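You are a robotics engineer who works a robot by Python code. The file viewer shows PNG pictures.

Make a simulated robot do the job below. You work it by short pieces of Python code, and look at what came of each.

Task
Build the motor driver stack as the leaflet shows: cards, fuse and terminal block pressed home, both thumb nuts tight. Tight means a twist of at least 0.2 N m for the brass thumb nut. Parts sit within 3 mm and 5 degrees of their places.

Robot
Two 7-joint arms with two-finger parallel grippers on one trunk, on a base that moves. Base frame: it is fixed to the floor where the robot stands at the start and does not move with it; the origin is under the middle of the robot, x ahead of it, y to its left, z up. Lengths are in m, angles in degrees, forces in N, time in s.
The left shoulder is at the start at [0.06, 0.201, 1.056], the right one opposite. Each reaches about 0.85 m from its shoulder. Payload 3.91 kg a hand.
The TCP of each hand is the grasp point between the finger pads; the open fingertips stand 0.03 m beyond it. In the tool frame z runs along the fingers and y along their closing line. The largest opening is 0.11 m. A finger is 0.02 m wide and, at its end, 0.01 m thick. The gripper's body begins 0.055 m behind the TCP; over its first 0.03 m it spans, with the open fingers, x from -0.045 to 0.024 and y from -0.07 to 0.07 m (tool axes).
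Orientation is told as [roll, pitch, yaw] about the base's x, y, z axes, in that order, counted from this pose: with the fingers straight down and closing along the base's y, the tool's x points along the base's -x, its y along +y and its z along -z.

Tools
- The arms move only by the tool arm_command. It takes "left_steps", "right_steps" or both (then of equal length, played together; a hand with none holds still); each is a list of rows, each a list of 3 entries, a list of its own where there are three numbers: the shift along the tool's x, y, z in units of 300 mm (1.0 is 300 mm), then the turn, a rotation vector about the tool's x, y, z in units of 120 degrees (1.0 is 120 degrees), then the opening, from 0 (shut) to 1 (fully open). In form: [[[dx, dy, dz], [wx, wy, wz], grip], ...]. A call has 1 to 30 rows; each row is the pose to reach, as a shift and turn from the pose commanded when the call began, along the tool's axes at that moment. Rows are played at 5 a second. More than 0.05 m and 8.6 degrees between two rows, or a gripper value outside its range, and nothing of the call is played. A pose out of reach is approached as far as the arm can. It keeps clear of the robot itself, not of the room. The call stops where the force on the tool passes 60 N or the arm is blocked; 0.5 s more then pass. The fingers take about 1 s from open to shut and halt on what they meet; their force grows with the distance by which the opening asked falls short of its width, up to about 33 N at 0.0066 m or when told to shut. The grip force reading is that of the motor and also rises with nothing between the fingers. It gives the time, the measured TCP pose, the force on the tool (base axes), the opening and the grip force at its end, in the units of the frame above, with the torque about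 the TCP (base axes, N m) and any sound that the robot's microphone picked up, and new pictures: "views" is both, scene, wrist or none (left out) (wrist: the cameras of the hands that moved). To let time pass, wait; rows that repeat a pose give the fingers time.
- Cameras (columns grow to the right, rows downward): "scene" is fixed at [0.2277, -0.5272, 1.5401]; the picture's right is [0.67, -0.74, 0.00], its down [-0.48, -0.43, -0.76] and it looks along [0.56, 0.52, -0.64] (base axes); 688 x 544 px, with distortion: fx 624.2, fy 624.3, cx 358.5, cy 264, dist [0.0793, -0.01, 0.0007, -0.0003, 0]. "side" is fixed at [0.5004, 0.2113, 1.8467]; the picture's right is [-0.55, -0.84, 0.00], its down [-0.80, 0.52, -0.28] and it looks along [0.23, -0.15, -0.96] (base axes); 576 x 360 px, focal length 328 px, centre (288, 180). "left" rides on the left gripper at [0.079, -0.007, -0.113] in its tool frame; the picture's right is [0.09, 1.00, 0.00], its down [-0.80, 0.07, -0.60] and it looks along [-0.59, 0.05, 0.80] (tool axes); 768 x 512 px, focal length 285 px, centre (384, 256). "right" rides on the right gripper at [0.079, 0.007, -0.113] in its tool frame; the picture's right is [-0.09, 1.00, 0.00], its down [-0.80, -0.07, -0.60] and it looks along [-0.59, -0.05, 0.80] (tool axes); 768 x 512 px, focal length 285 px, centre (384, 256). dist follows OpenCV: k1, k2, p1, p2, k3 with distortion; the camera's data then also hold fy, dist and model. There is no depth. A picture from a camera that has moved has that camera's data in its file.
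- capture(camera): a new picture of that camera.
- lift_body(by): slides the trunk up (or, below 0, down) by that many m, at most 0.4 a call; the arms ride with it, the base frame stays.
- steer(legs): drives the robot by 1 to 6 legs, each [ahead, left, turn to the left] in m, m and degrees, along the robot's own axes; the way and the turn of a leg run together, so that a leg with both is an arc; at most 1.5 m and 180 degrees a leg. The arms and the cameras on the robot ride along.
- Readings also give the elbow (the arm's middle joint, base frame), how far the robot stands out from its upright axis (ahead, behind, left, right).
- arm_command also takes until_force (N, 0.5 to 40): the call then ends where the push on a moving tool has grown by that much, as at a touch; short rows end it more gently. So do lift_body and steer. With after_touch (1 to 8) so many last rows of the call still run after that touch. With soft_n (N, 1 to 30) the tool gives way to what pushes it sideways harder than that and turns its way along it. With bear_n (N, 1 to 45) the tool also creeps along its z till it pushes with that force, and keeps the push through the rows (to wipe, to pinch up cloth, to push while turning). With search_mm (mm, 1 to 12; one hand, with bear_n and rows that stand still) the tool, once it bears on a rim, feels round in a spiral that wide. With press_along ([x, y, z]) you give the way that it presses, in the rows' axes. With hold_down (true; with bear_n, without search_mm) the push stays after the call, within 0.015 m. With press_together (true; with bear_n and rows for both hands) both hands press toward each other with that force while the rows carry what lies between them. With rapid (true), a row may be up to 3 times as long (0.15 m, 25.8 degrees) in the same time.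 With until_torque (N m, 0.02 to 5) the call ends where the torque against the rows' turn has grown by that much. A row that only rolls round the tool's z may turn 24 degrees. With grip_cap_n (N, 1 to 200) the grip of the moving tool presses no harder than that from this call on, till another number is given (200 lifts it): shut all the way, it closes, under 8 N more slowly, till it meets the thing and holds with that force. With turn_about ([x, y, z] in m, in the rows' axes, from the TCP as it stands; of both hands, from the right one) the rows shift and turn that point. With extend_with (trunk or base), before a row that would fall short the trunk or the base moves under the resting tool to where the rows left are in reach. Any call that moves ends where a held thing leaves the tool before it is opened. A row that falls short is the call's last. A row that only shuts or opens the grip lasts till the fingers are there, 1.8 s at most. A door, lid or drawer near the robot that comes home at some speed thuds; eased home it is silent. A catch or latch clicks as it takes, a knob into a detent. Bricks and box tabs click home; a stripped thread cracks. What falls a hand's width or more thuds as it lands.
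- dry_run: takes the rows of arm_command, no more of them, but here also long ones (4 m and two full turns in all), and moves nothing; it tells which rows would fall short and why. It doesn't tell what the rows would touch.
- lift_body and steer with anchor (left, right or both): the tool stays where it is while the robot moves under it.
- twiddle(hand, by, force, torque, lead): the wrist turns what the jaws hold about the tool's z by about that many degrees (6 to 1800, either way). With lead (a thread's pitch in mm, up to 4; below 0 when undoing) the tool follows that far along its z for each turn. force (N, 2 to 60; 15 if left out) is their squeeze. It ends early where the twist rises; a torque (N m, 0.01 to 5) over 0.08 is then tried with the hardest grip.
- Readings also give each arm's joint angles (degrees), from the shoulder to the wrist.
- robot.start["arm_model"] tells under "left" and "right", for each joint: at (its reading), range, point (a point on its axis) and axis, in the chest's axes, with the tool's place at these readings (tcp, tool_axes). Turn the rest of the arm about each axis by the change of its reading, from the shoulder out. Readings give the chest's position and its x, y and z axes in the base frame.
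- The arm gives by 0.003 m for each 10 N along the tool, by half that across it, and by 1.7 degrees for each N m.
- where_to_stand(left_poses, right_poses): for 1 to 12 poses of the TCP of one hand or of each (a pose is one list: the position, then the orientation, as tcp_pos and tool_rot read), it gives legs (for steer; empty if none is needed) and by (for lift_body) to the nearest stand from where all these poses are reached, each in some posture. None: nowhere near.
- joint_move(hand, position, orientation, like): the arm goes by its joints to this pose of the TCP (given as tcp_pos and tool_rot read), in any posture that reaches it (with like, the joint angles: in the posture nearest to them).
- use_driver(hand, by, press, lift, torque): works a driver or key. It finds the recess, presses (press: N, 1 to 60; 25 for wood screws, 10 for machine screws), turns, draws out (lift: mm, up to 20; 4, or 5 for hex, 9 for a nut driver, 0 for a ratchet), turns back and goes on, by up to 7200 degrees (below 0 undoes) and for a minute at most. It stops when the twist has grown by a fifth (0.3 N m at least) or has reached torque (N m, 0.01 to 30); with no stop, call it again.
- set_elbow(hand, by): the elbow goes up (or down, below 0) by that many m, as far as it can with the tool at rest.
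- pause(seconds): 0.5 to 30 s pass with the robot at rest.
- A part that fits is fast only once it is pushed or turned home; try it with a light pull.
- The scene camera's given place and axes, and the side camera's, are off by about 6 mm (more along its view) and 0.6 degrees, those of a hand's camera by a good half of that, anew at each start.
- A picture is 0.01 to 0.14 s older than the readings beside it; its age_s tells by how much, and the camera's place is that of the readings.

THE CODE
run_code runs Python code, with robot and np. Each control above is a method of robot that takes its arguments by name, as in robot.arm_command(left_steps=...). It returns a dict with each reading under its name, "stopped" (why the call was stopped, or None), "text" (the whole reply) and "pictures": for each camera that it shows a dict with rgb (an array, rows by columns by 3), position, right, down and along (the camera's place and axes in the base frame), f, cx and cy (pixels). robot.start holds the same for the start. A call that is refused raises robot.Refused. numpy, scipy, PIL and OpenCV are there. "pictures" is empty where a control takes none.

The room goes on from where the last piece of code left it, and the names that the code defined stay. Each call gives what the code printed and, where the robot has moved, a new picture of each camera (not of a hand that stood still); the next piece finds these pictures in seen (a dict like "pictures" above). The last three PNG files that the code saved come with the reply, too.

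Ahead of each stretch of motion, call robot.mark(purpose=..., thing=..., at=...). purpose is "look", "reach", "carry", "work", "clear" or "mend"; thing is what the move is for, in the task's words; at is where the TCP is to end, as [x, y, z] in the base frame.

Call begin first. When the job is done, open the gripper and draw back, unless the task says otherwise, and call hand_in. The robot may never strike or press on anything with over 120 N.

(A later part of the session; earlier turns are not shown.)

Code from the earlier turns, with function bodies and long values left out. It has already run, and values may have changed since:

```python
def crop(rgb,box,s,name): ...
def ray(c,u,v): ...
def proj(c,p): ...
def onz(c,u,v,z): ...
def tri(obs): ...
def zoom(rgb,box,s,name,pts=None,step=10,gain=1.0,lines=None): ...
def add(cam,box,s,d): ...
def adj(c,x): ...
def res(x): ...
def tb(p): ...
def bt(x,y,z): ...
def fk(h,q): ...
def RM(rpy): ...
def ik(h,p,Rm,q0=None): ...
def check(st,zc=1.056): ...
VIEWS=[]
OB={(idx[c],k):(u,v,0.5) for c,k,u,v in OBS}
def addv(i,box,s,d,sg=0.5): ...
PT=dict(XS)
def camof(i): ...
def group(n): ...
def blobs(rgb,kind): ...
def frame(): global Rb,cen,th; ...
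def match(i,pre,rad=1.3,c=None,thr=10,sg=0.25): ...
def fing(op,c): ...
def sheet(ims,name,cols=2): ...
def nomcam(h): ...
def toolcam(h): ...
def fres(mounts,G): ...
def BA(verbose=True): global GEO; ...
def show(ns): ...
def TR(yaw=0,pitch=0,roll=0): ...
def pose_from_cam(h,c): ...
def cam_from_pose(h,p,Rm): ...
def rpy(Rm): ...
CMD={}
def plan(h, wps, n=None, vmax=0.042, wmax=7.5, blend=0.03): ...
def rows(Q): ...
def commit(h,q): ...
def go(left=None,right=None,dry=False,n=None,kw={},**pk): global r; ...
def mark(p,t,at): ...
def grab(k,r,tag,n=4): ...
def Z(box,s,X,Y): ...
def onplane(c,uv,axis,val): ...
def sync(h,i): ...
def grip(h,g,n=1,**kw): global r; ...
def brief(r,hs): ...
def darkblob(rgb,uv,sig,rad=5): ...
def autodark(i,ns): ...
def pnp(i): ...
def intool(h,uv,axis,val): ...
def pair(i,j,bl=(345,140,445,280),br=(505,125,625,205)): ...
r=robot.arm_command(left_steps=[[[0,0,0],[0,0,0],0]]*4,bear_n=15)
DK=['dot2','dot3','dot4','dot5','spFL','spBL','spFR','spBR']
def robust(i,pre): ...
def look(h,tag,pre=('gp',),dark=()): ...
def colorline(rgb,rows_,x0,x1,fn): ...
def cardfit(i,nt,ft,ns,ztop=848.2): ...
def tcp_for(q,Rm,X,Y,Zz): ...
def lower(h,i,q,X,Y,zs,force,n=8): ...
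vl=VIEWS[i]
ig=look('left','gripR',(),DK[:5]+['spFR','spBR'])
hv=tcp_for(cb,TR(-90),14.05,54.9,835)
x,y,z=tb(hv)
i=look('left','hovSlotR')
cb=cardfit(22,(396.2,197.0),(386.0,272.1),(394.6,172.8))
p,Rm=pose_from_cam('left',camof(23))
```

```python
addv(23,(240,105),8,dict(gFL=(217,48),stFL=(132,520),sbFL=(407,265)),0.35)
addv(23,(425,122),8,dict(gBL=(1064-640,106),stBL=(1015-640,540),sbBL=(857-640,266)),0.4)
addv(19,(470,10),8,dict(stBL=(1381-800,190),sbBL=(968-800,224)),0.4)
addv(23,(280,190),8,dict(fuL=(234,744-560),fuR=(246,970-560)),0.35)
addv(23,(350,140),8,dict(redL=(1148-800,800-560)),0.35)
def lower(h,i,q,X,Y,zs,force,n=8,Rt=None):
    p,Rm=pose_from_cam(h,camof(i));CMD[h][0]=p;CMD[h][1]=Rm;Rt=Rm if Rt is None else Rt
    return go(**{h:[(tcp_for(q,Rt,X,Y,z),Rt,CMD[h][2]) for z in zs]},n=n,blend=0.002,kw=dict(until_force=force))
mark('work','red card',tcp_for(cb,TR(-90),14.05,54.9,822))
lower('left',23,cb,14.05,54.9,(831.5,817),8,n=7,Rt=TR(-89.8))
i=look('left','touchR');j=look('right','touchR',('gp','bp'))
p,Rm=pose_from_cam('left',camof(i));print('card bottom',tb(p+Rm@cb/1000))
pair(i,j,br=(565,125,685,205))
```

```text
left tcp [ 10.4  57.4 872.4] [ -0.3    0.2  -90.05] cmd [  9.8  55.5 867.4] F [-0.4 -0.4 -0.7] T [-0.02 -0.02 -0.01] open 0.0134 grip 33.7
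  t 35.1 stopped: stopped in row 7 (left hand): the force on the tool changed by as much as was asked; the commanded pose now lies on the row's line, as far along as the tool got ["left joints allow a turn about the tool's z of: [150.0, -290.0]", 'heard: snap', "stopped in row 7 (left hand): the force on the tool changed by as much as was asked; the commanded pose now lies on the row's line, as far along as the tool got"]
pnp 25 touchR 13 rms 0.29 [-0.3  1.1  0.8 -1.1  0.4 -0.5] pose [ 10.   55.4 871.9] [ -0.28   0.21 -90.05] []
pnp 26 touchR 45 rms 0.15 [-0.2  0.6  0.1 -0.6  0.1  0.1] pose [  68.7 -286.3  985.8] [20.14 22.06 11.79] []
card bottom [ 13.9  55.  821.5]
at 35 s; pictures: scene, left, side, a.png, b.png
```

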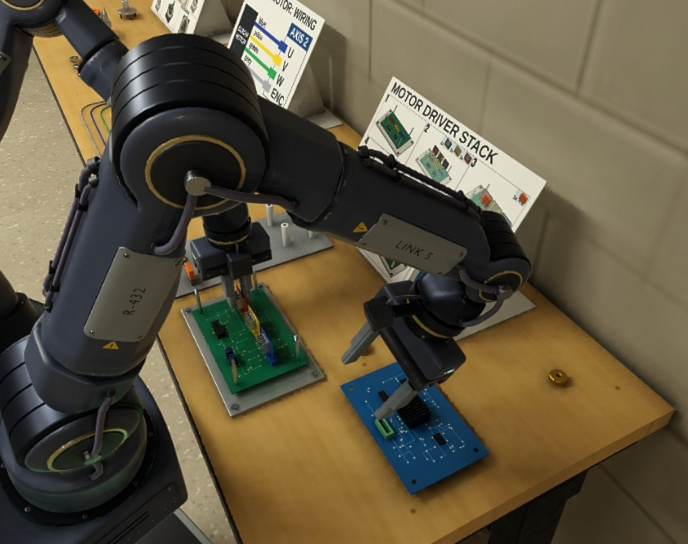

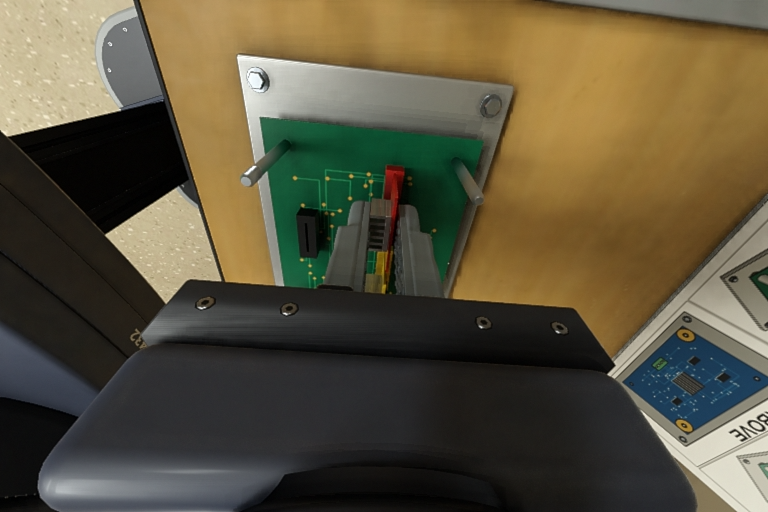

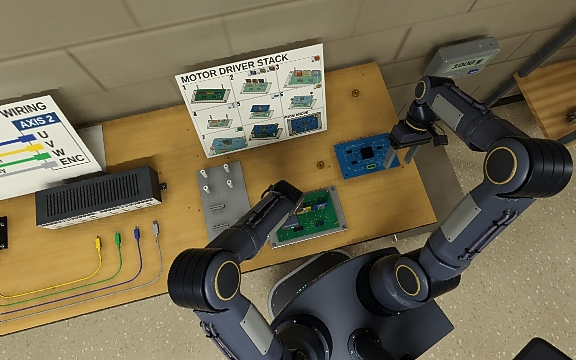

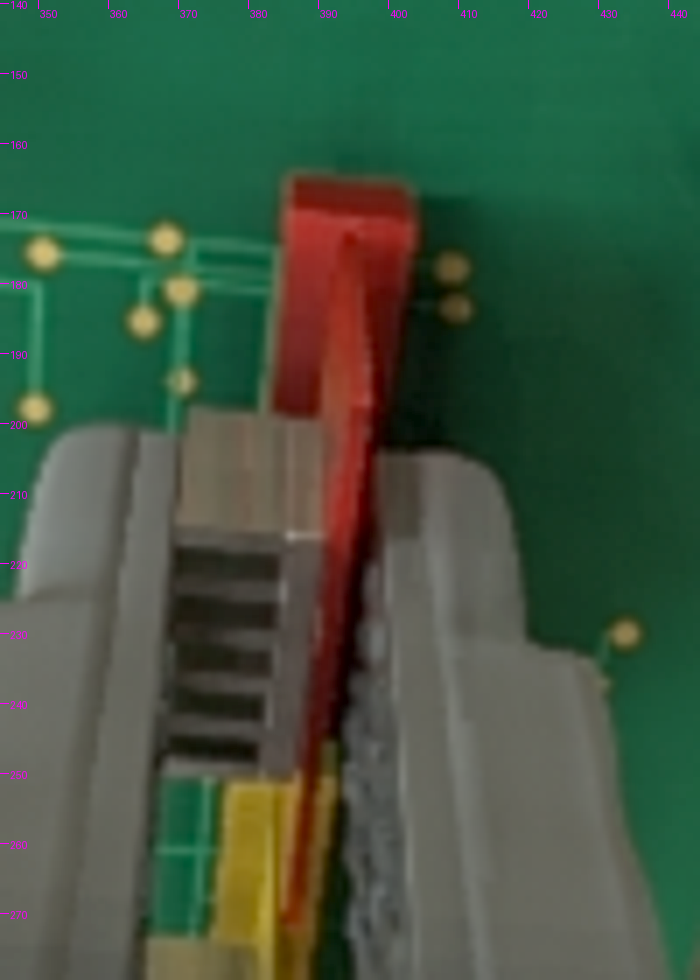

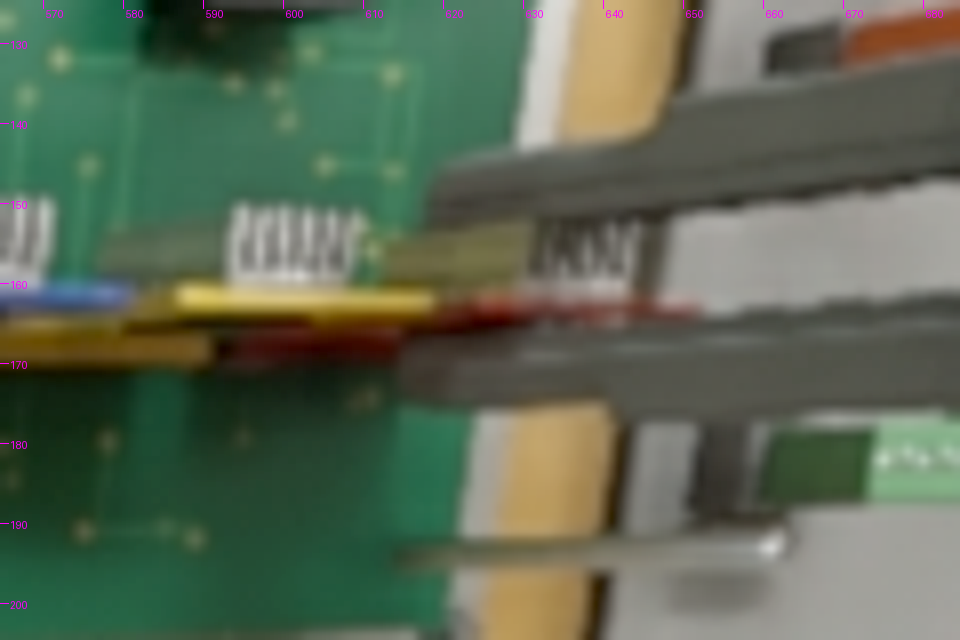

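```python
BA(False);frame();show(['fuL','fuR','stFR','sbFR','stBR','sbBR','stFL','sbFL','stBL','sbBL','fzFL','fzBL','fzFR','fzBR','spFL','spFR','spBL','spBR','tmC'])
b=((135,65),6);c=camof(6)
print('fuse',[onplane(c,Z(*b,*q),1,204.3) for q in[(486,1083),(548,1087),(558,1000),(612,1008)]],'holder',[onplane(c,Z(*b,*q),2,805.6) for q in[(582,953),(652,958)]],onplane(c,Z(*b,548,988),1,205.5))
sync('left',25)
mark('clear','red card',bt(10,55.4,915))
grip('left',0.24)
mark('reach','fuse',bt(-34.6,190,853))
go(left=[(bt(10,55.4,915),TR(-90),0.24),(bt(0,120,922),TR(-90),0.22),(bt(-34.6,190,905),TR(-90),0.2),(bt(-34.6,190,853),TR(-90),0.2)],blend=0.04)
i=look('left','atF',(),DK);vl=VIEWS[i]
zoom(vl['rgb'],(310,150,470,310),6,'a.png',gain=1.3,pts=proj(camof(i),[PT[k] for k in PT]))
```

```text
scene [ 0.4  1.  -5.1  8.4  0.8  1. ] [1.3 1.3 1.3 1.1 1.3 0.9]
side [ 0.   1.5 -1.5 -3.9  3.9  2.2] [3.  3.2 1.7 3.  2.7 1.3]
left [  0.7   1.1  -1.3   4.    0.  -11.2] [0.1 0.5 0.7 1.  0.8 0.6]
right [-2.   0.8  9.7  3.  -0.9  5.7] [0.1 0.5 0.7 0.9 0.7 0.6]
{'b': 816.0, 'card': 847.7, 'dot': 799.8, 'fu': 830.6, 'fz': 837.7, 'g': 820.0, 'nut': 812.9, 'p': 806.3, 'slot': 828.7, 'sp': 852.3, 't': 805.1, 'tm': 831.9}
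GEO [  0.9   9.5  29.5  22.4 -63.8  25.6  46.6] finger res 0.74 [ 0.6 -0.5 -0.5 -0.5]
yaw -19.032563946757463 [0.6195 0.0688 0.82  ]
fuL [-38.1  41.1 830.6]; fuR [-38.1  18.8 830.6]; stFR [-49.1 -84.5 872.5]; sbFR [-49.2 -84.5 820. ]; stBR [ 48.9 -84.9 874.8]; sbBR [ 49.1 -84.6 820. ]; stFL [-49.   84.7 875.7]; sbFL [-49.1  84.4 820. ]; stBL [ 48.8  85.  872.6]; sbBL [ 48.9  84.9 820. ]; fzFL [-39.1 204.1 837.7]; fzBL [-30.7 204.7 837.8]; fzFR [-39.  175.6 837.7]; fzBR [-30.8 176.3 837.8]; spFL [154.3 280.  852.3]; spFR [154.5 205.  852.3]; spBL [209.5 280.1 852.3]; spBR [209.5 205.1 852.3]; tmC [ 34.8 189.7 831.9]
fuse [array([-38.7, 204.3, 837.8]), array([-31. , 204.3, 837.6]), array([-38.6, 204.3, 817.4]), array([-30.9, 204.3, 818.2])] holder [array([-40.3, 204.8, 805.6]), array([-30.3, 205. , 805.6])] [-40.1 205.5 816.4]
sync left true [  9.8  55.7 871.8] [ -0.29   0.23 -89.98] cmd was [  9.5  55.2 867.4] [ -0.     0.   -89.72]
left tcp [ 10.8  56.3 873.2] [ -0.1    0.1  -89.87] cmd [  9.8  55.7 871.8] F [-0.1  0.1  0.9] T [0.03 0.02 0.04] open 0.0264 grip 0.0
  t 35.7 stopped: None ["left joints allow a turn about the tool's z of: [150.0, -290.0]"]
left tcp [-34.2 192.5 852.8] [  0.2   -0.1  -90.07] cmd [-34.6 190.  853. ] F [ 0.2 -0.3 -0.1] T [ 0.   -0.04 -0.02] open 0.0227 grip 0.0
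  t 37.6 stopped: None ["left joints allow a turn about the tool's z of: [130.0, -320.0]"]
TOO FEW POINTS 0
TOO FEW POINTS 0
at 38 s; pictures: scene, left, side, a.png
```

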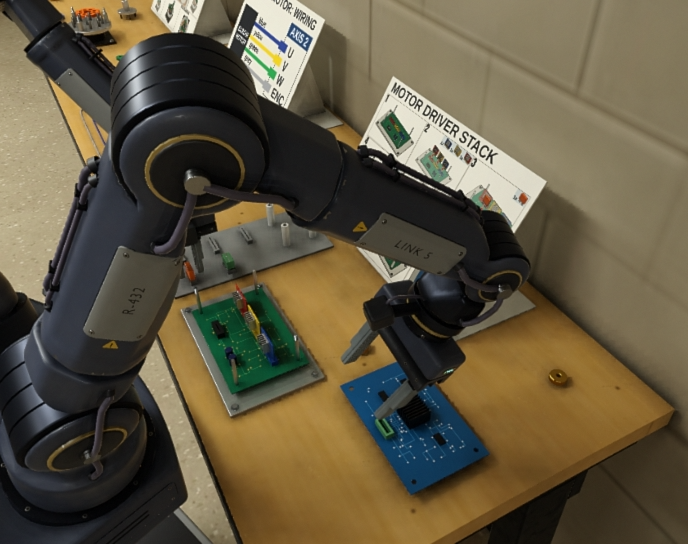

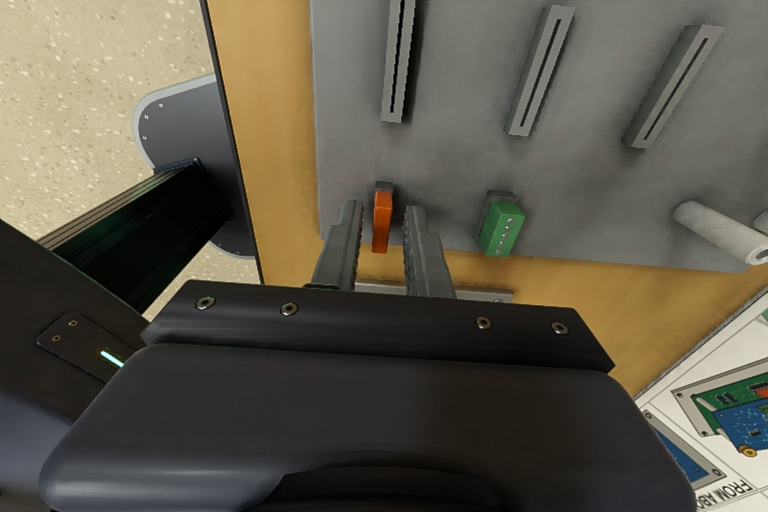

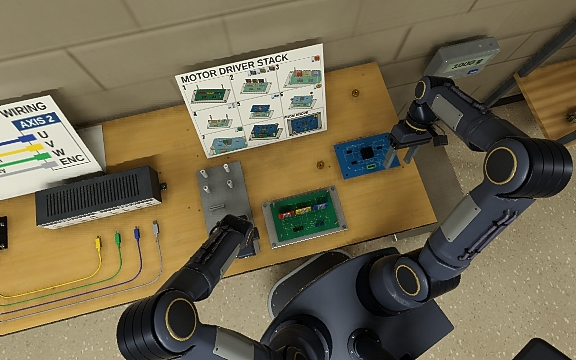

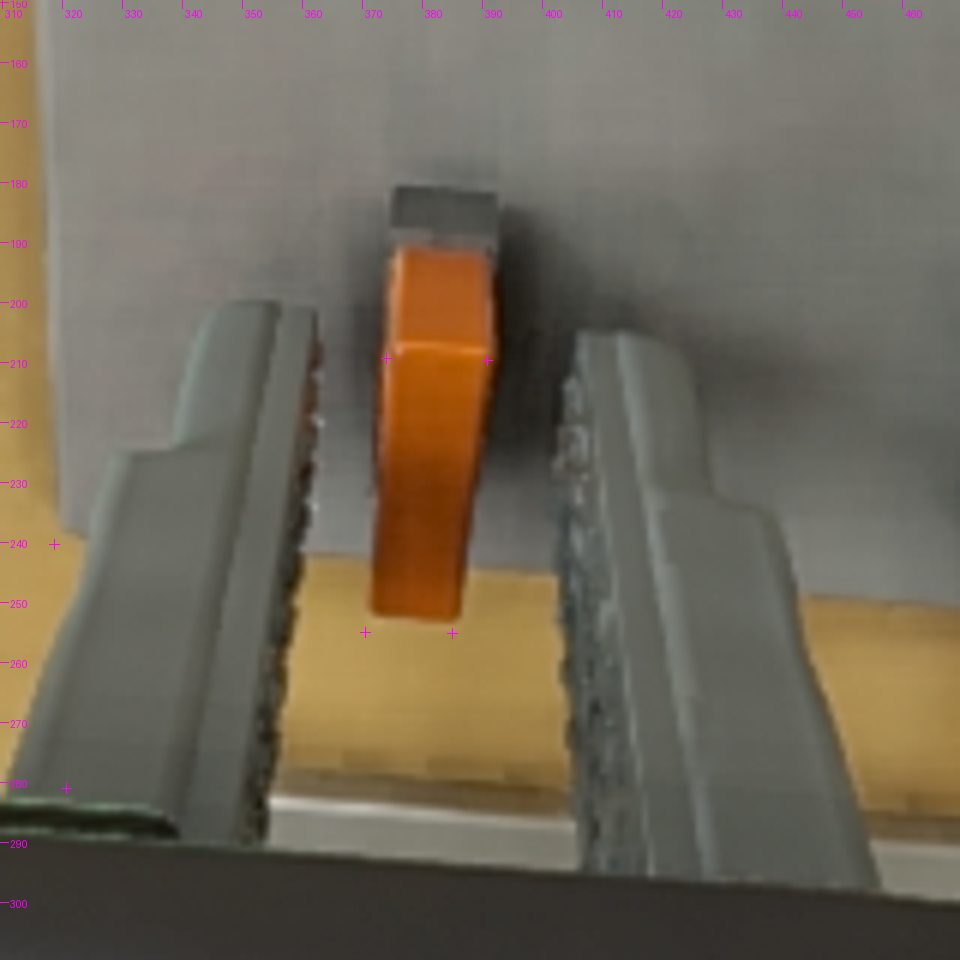

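```python
grip('left',0)
vl=grab('left',r,'gripF');print(len(VIEWS)-1)
zoom(VIEWS[27]['rgb'],(465,180,540,265),10,'a.png',gain=1.3,pts=proj(camof(27),[PT[k] for k in PT]))
zoom(vl['rgb'],(350,170,420,265),10,'b.png',gain=1.3,step=5)
sheet([zoom(VIEWS[k]['rgb'],b_,5,None,gain=1.3) for k,b_ in[(27,(370,0,580,145)),(27,(610,10,768,160)),(21,(465,165,635,270)),(27,(700,190,768,275))]],'c.png')
```

```text
left tcp [-34.5 191.8 852.5] [  0.1   -0.1  -89.97] cmd [-34.6 190.  853. ] F [-2.2  0.3  0.2] T [ 0.03  0.09 -0.02] open 0.0076 grip 32.7
  t 38.4 stopped: None ["left joints allow a turn about the tool's z of: [130.0, -320.0]"]
28
at 38 s; pictures: scene, left, side, a.png, b.png
```

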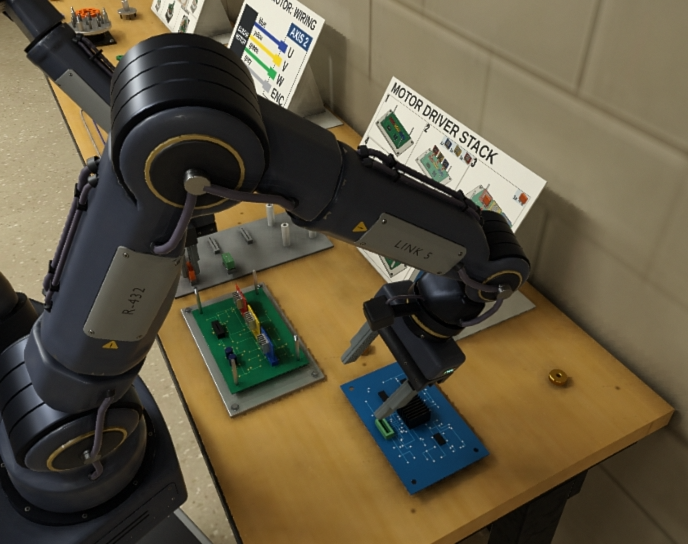

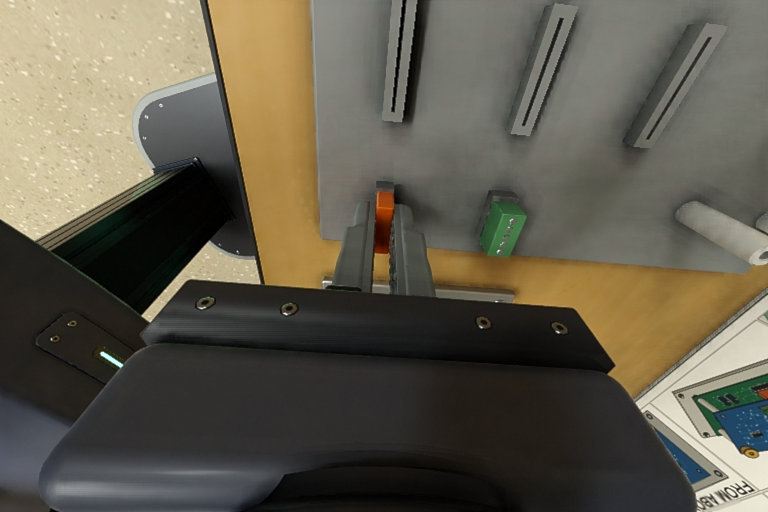

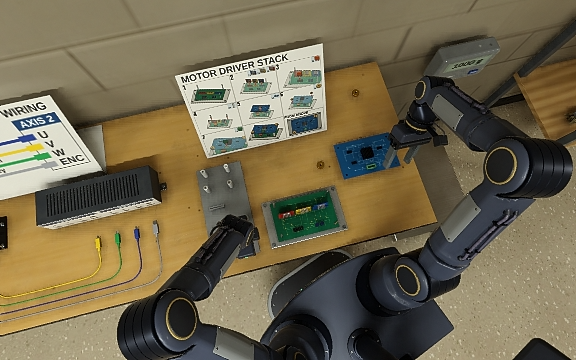

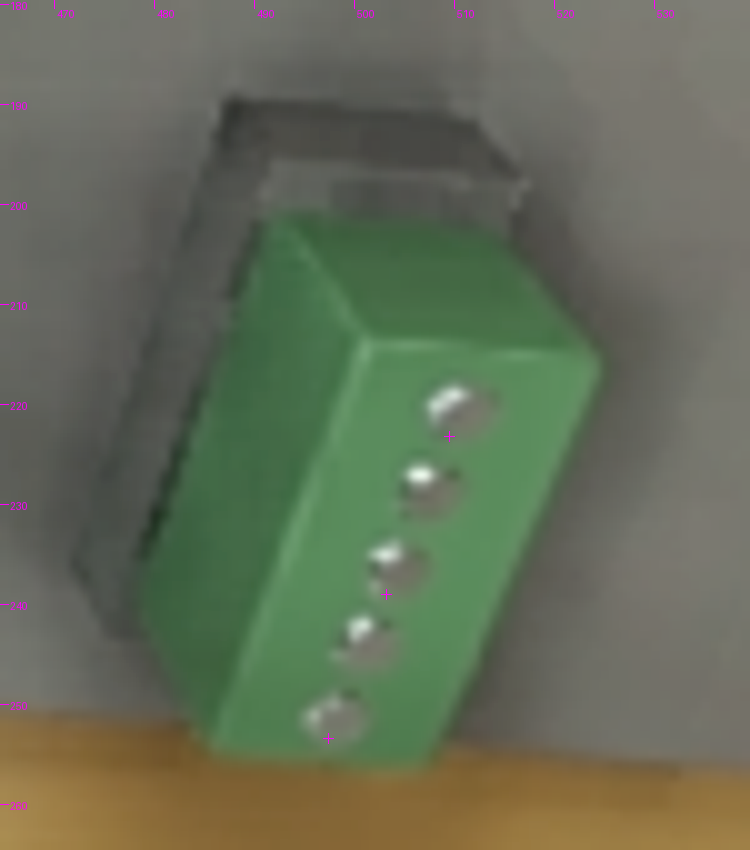

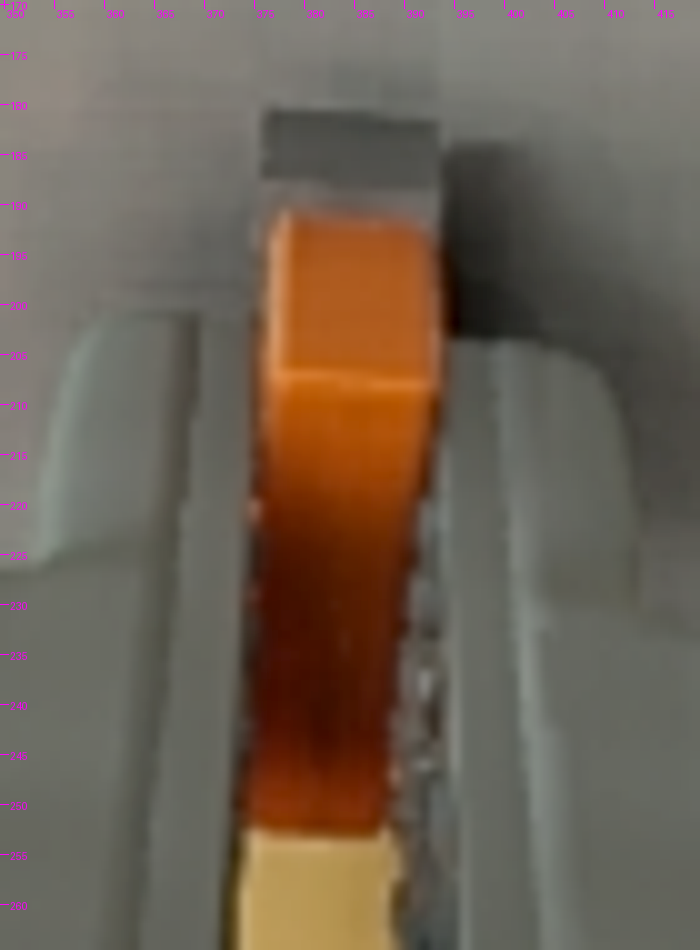

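```python
addv(27,(310,150),6,dict(fzFL=(391,345),fzBL=(494,350),fzBR=(461,620),fzFR=(372,613)),0.5)
addv(27,(465,180),10,dict(tmL=(463,412),tmC=(398,570),tmR=(337,718)),0.4)
uv=darkblob(VIEWS[27]['rgb'],(760,256),2.5,4);print(uv)
if uv: OB[(27,'spFR')]=uv+(0.5,)
p,Rm=pnp(27)
zt=(p[2]*1000-837.7);b=((350,170),10)
nt=intool('left',Z(*b,358,379),2,zt);ft=intool('left',Z(*b,319,833),2,zt);nb=intool('left',Z(*b,355,213),0,nt[0]);print(zt,nt,ft,nb)
fb=np.array([(nt[0]+ft[0])/2,0.0,p[2]*1000-805.5]);print(fb)
CMD['left'][0]=p;CMD['left'][1]=Rm
hv=tcp_for(fb,TR(-90),-38.1,29.95,835);x,y,z=tb(hv);print(x,y,z)
mark('carry','fuse',hv-[0,0,.014])
go(left=[(bt(-35,190,915),TR(-90),0),(bt(-33,130,940),TR(-90),0),(bt(-35,55,940),TR(-90),0),(bt(x,y,915),TR(-90),0),(hv,TR(-90),0)],blend=0.03)
i=look('left','hovF');j=look('right','hovF',('gp','bp'))
p,Rm=pose_from_cam('left',camof(i));print(i,j,'fuse bottom',tb(p+Rm@fb/1000))
zoom(VIEWS[i]['rgb'],(350,150,420,265),10,'a.png',gain=1.6,step=5,pts=proj(camof(i),[PT[k] for k in PT]))
zoom(VIEWS[j]['rgb'],(570,90,680,145),11,'b.png',gain=1.6,step=5)
```

```text
None
pnp 27 atF 7 rms 0.37 [-0.5  1.1  0.  -0.6 -0.4  0.4] pose [-34.1 190.6 853. ] [  0.35  -0.17 -90.  ] []
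15.349695626266225 [13.7 -0.  15.3] [-14.5   0.6  15.3] [13.7 -0.3 35.8]
[-0.4     0.     47.5497]
-38.1 30.3 882.5
left tcp [-36.6  29.8 882.5] [ -0.1    0.1  -90.07] cmd [-38.1  30.3 882.5] F [-0.3 -0.   0.6] T [ 0.02  0.02 -0.01] open 0.0076 grip 33.0
  t 40.7 stopped: None ["left joints allow a turn about the tool's z of: [160.0, -290.0]"]
pnp 29 hovF 17 rms 0.21 [-0.3 -0.3 -0.1  0.1 -0.9  0.5] pose [-37.7  29.5 881.7] [ -0.23   0.17 -90.01] []
pnp 30 hovF 45 rms 0.10 [-0.2  0.5 -0.2 -0.5  0.2  0.2] pose [  68.7 -286.4  986.1] [20.15 22.05 11.87] []
29 30 fuse bottom [-37.9  29.2 834.1]
at 41 s; pictures: scene, left, side, a.png, b.png
```

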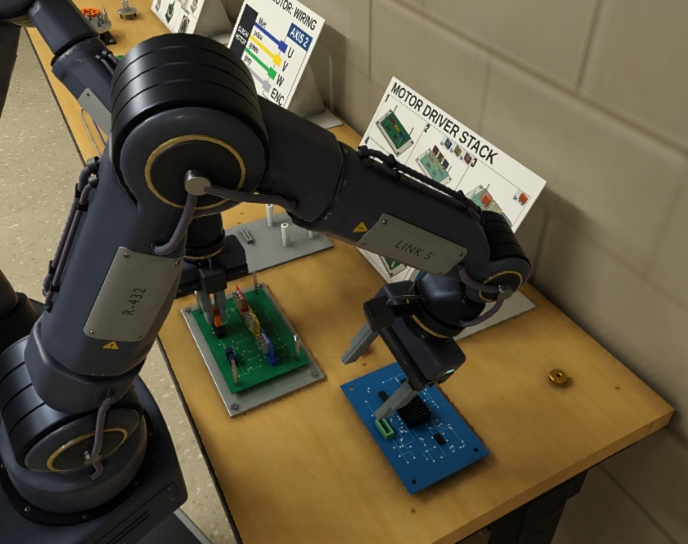

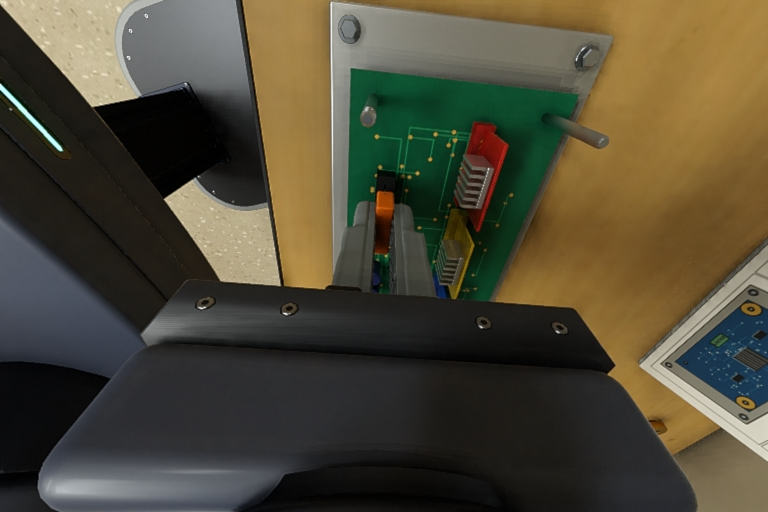

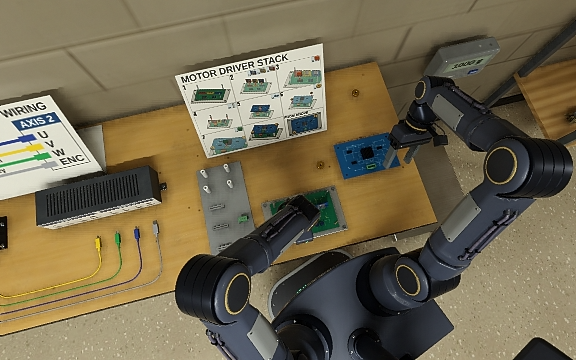

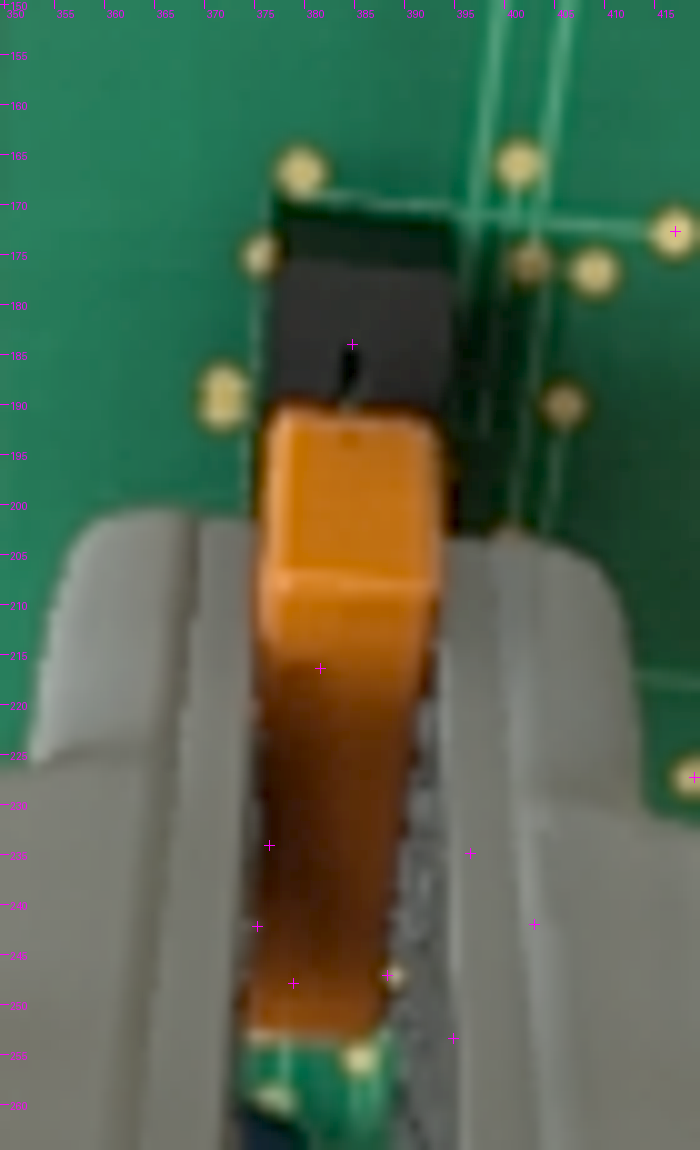

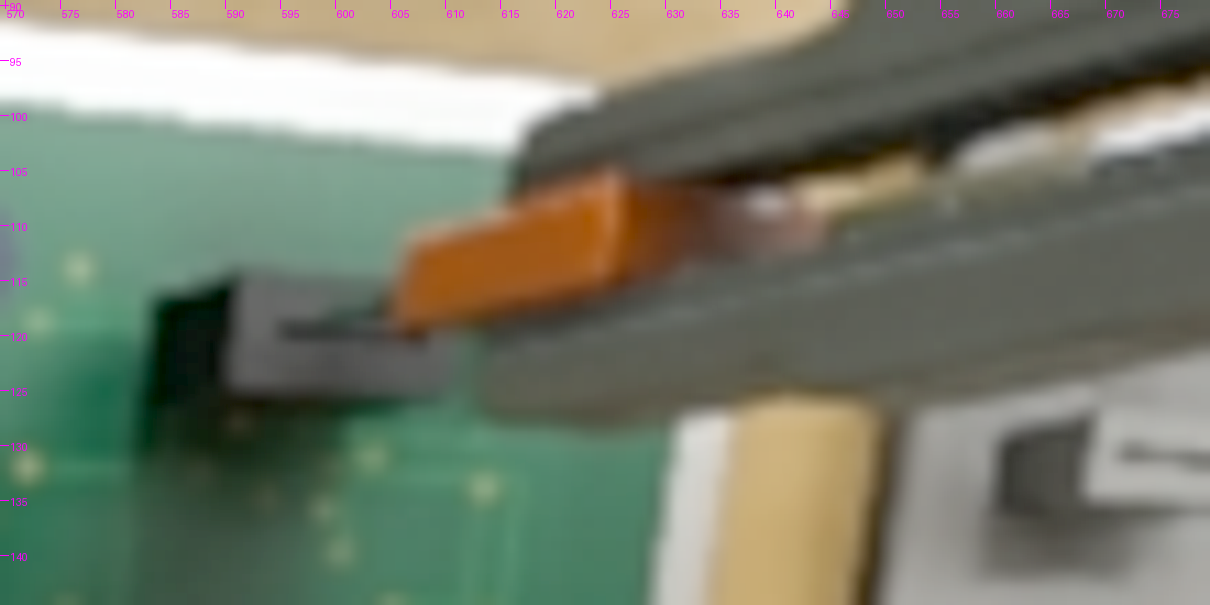

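```python
cr=camof(30);b=((570,90),11)
print(onplane(cr,Z(*b,617,225),2,881.7-15.3),onplane(cr,Z(*b,400,283),2,881.7-35.8))
fb[1]=0.1
mark('work','fuse',tcp_for(fb,TR(-90),-38.1,29.95,819))
lower('left',29,fb,-38.1,29.95,(831.5,814),10,n=8)
i=look('left','touchF');j=look('right','touchF',('gp','bp'))
p,Rm=pose_from_cam('left',camof(i));print(i,j,'fuse bottom',tb(p+Rm@fb/1000))
zoom(VIEWS[i]['rgb'],(350,160,420,265),8,'a.png',gain=1.6,step=5,pts=proj(camof(i),[PT[k] for k in PT]))
zoom(VIEWS[j]['rgb'],(570,90,680,145),9,'b.png',gain=1.6,step=5)
```

```text
[-38.4  16.6 866.4] [-38.5  16.5 845.9]
left tcp [-37.5  30.7 870.9] [ -0.1    0.1  -89.97] cmd [-38.   30.2 861.6] F [-0.3 -0.9 -2.8] T [-0.02  0.05  0.06] open 0.0076 grip 32.7
  t 42.5 stopped: stopped in row 7 (left hand): the force on the tool changed by as much as was asked; the commanded pose now lies on the row's line, as far along as the tool got ["left joints allow a turn about the tool's z of: [160.0, -290.0]", "stopped in row 7 (left hand): the force on the tool changed by as much as was asked; the commanded pose now lies on the row's line, as far along as the tool got"]
pnp 31 touchF 16 rms 0.09 [ 0.1  0.6  0.2 -0.5  0.4  0.2] pose [-37.6  30.5 870. ] [ -0.23   0.06 -89.95] []
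pnp 32 touchF 44 rms 0.11 [-0.2  0.5 -0.2 -0.6  0.1  0.5] pose [  68.8 -286.5  986.1] [20.14 22.06 11.85] []
31 32 fuse bottom [-37.7  30.1 822.5]
at 43 s; pictures: scene, left, side, a.png, b.png
```

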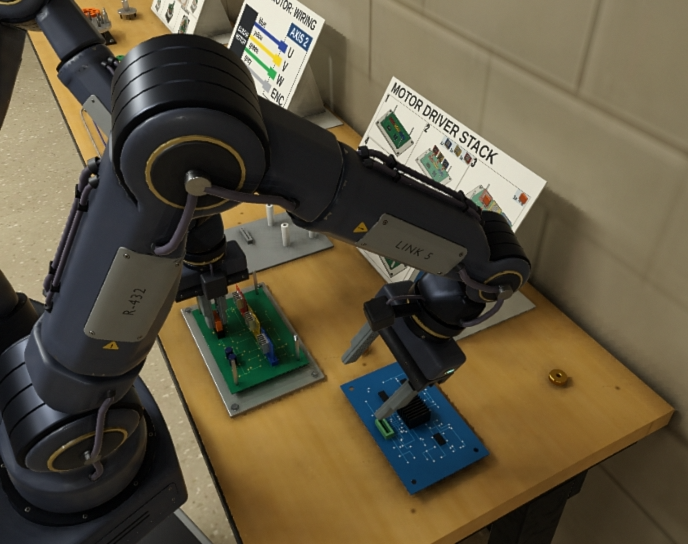

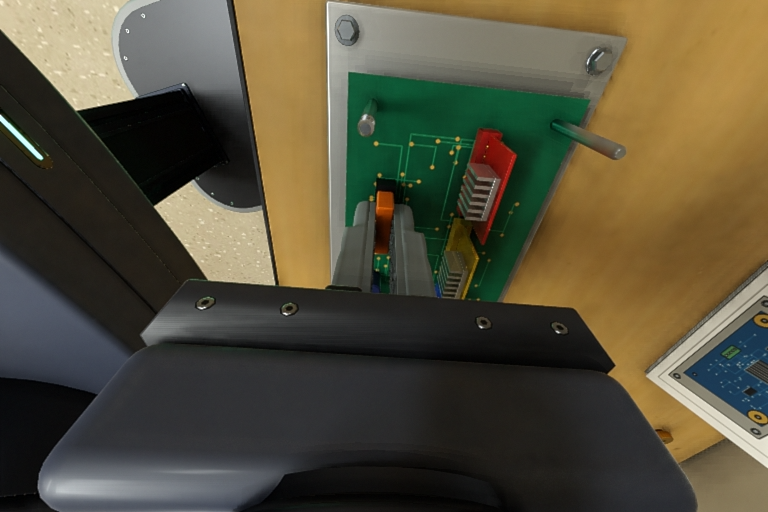

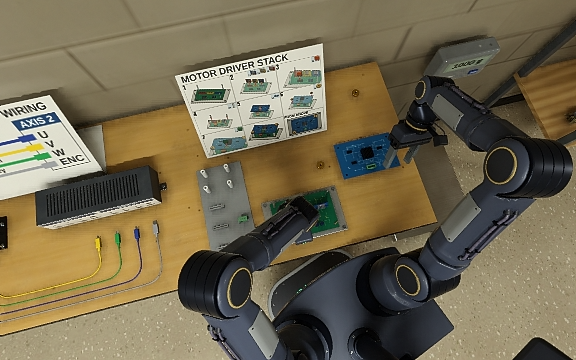

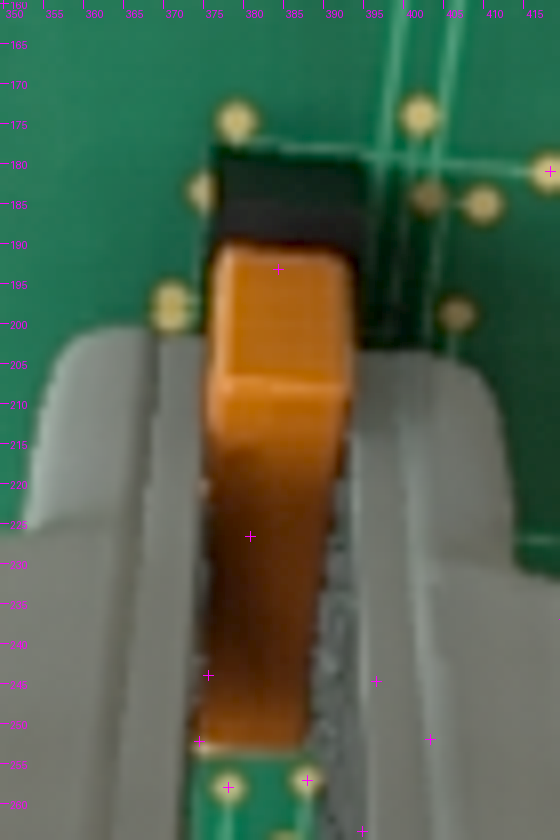

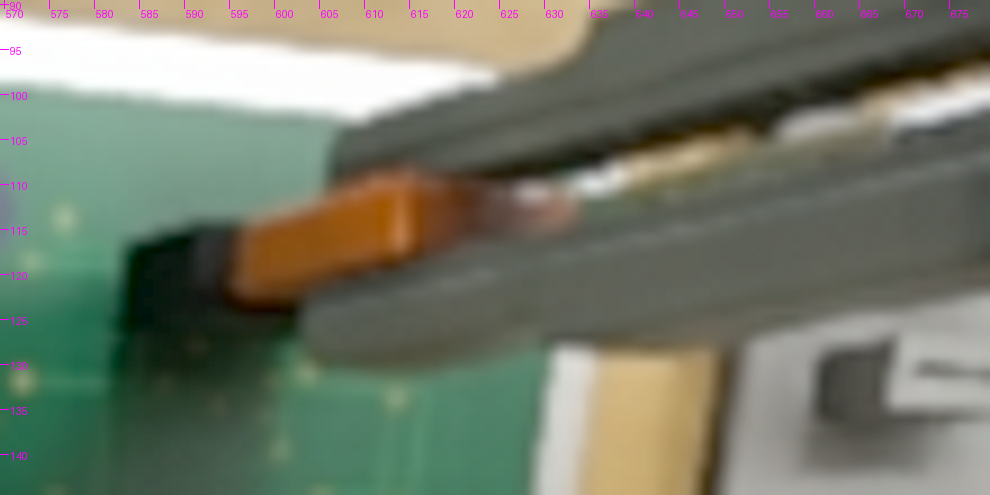

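```python
p,Rm=pose_from_cam('left',camof(31));CMD['left'][0]=p;CMD['left'][1]=Rm
mark('work','fuse',p-[0,0,.0035])
go(left=[(p-[0,0,.013],Rm,0)],n=5,kw=dict(until_force=26))
i=look('left','pressF');j=look('right','pressF',('gp','bp'))
p,Rm=pose_from_cam('left',camof(i));print(i,j,'fuse bottom',tb(p+Rm@fb/1000))
zoom(VIEWS[i]['rgb'],(350,160,420,265),8,'a.png',gain=1.6,step=5,pts=proj(camof(i),[PT[k] for k in PT]))
zoom(VIEWS[j]['rgb'],(570,90,680,145),9,'b.png',gain=1.6,step=5)
```

```text
left tcp [-37.2  31.6 866.4] [  0.1    0.1  -89.97] cmd [-37.6  30.5 857. ] F [-1.6  1.  21.8] T [0.01 0.1  0.02] open 0.0076 grip 33.1
  t 43.8 stopped: None ["left joints allow a turn about the tool's z of: [160.0, -290.0]", 'heard: snap']
pnp 33 pressF 17 rms 0.17 [ 0.4 -0.6  0.5  0.2 -0.3  1.2] pose [-37.8  30.3 866. ] [  0.04   0.17 -89.95] []
pnp 34 pressF 43 rms 0.14 [-0.3  0.5 -0.3 -0.4  0.5  0.4] pose [  68.3 -286.4  986.1] [20.16 22.04 11.87] []
33 34 fuse bottom [-37.7  30.  818.5]
at 44 s; pictures: scene, left, side, a.png, b.png
```

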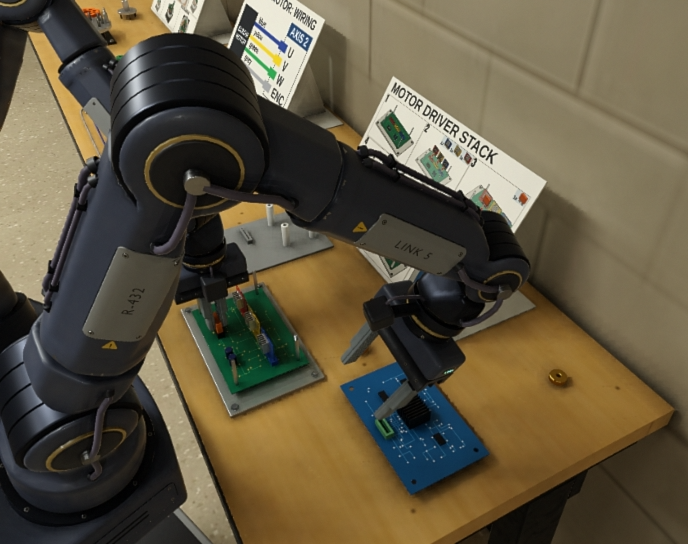

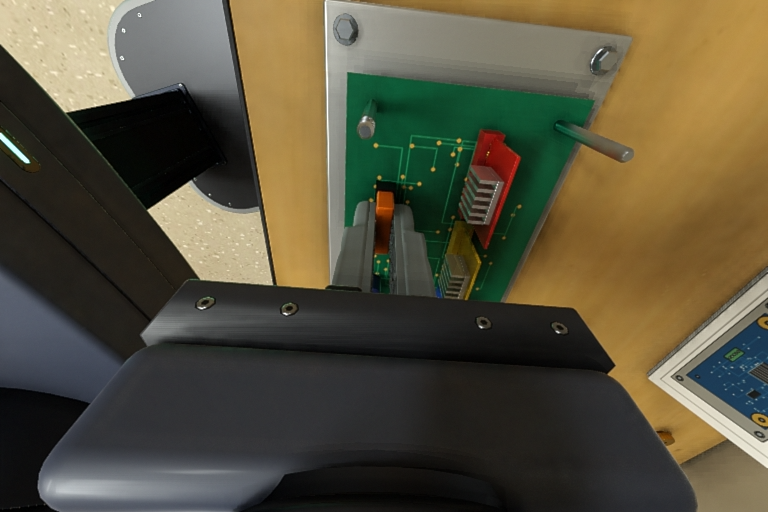

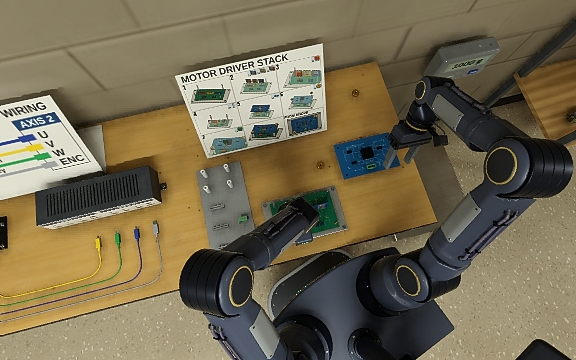

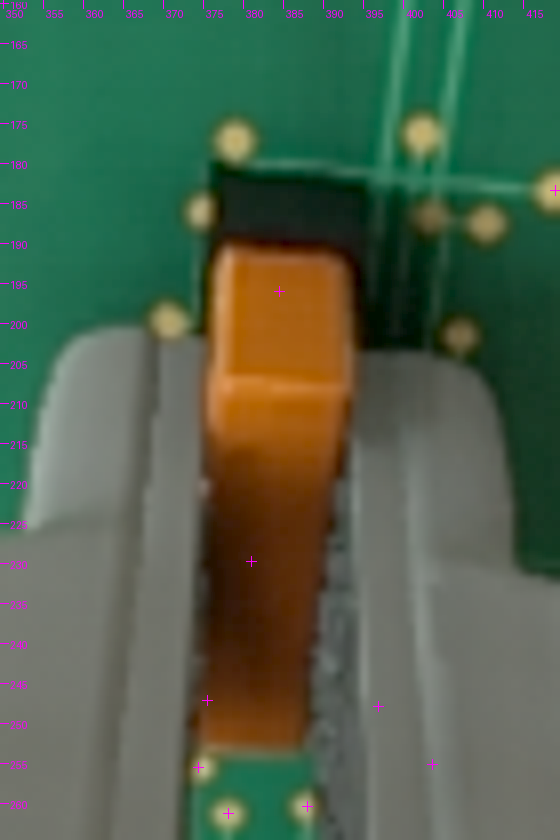

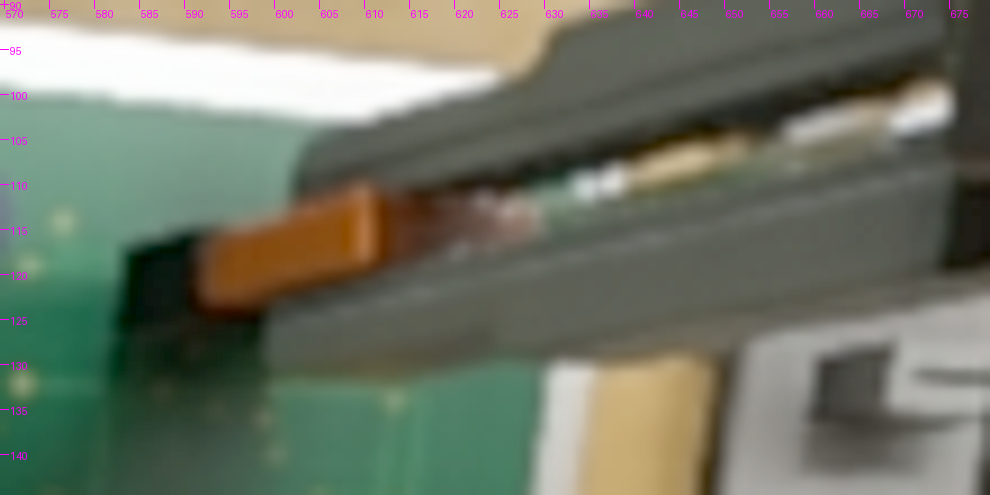

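```python
mark('clear','fuse',bt(-37.7,30.3,915))
go(left=[(CMD['left'][0]+[0,0,.008],CMD['left'][1],0.2)],n=1,kw={}) if False else None
r=robot.arm_command(left_steps=[[[0,0,-0.008/.3],[0,0,0],0.2]]*3);commit('left',np.array([0,0,-.008,0,0,0,.2]));brief(r,['left'])
i=look('left','relF');sync('left',i)
def reach_spacer(k,via):
    x,y,_=tb(PT[k]);mark('reach','spacer',bt(x,y,862))
    go(left=via+[(bt(x,y,905),TR(-90),0.25),(bt(x,y,862),TR(-90),0.25)],blend=0.04)
    i=look('left','at'+k,(),DK);zoom(VIEWS[i]['rgb'],(310,150,470,310),6,'a.png',gain=1.0,pts=proj(camof(i),[PT[k] for k in PT]));print(i);return i
i=reach_spacer('spFR',[(bt(-37.7,30.3,918),TR(-90),0.22),(bt(60,120,925),TR(-90),0.25)])
```

```text
left tcp [-39.5  31.8 866.2] [  0.     0.1  -89.97] cmd [-37.5  30.5 865. ] F [ 0.5 -0.8 -1.2] T [-0.01 -0.01  0.  ] open 0.0217 grip 0.0
  t 44.8 stopped: None ["left joints allow a turn about the tool's z of: [160.0, -290.0]"]
pnp 35 relF 20 rms 0.18 [ 2.  -0.5  1.   0.2  0.   1.2] pose [-38.8  31.2 865.7] [ -0.13   0.06 -90.02] []
sync left true [-38.8  31.2 865.7] [ -0.13   0.06 -90.02] cmd was [-37.5  30.5 865. ] [ -0.23   0.06 -89.95]
left tcp [156.  204.9 862.5] [ -0.3    0.   -90.07] cmd [154.5 205.  862. ] F [ 0.4  0.4 -0.2] T [-0.   -0.02 -0.01] open 0.027 grip 0.0
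  t 47.4 stopped: None ["left joints allow a turn about the tool's z of: [110.0, -300.0]"]
pnp 36 atspFR 6 rms 0.49 [ 1.  -0.3 -0.  -0.  -1.5 -1.1] pose [155.2 204.6 863. ] [ -0.44   0.09 -90.04] [('spBL', [1.1, -0.7])]
36
at 47 s; pictures: scene, left, side, a.png
```

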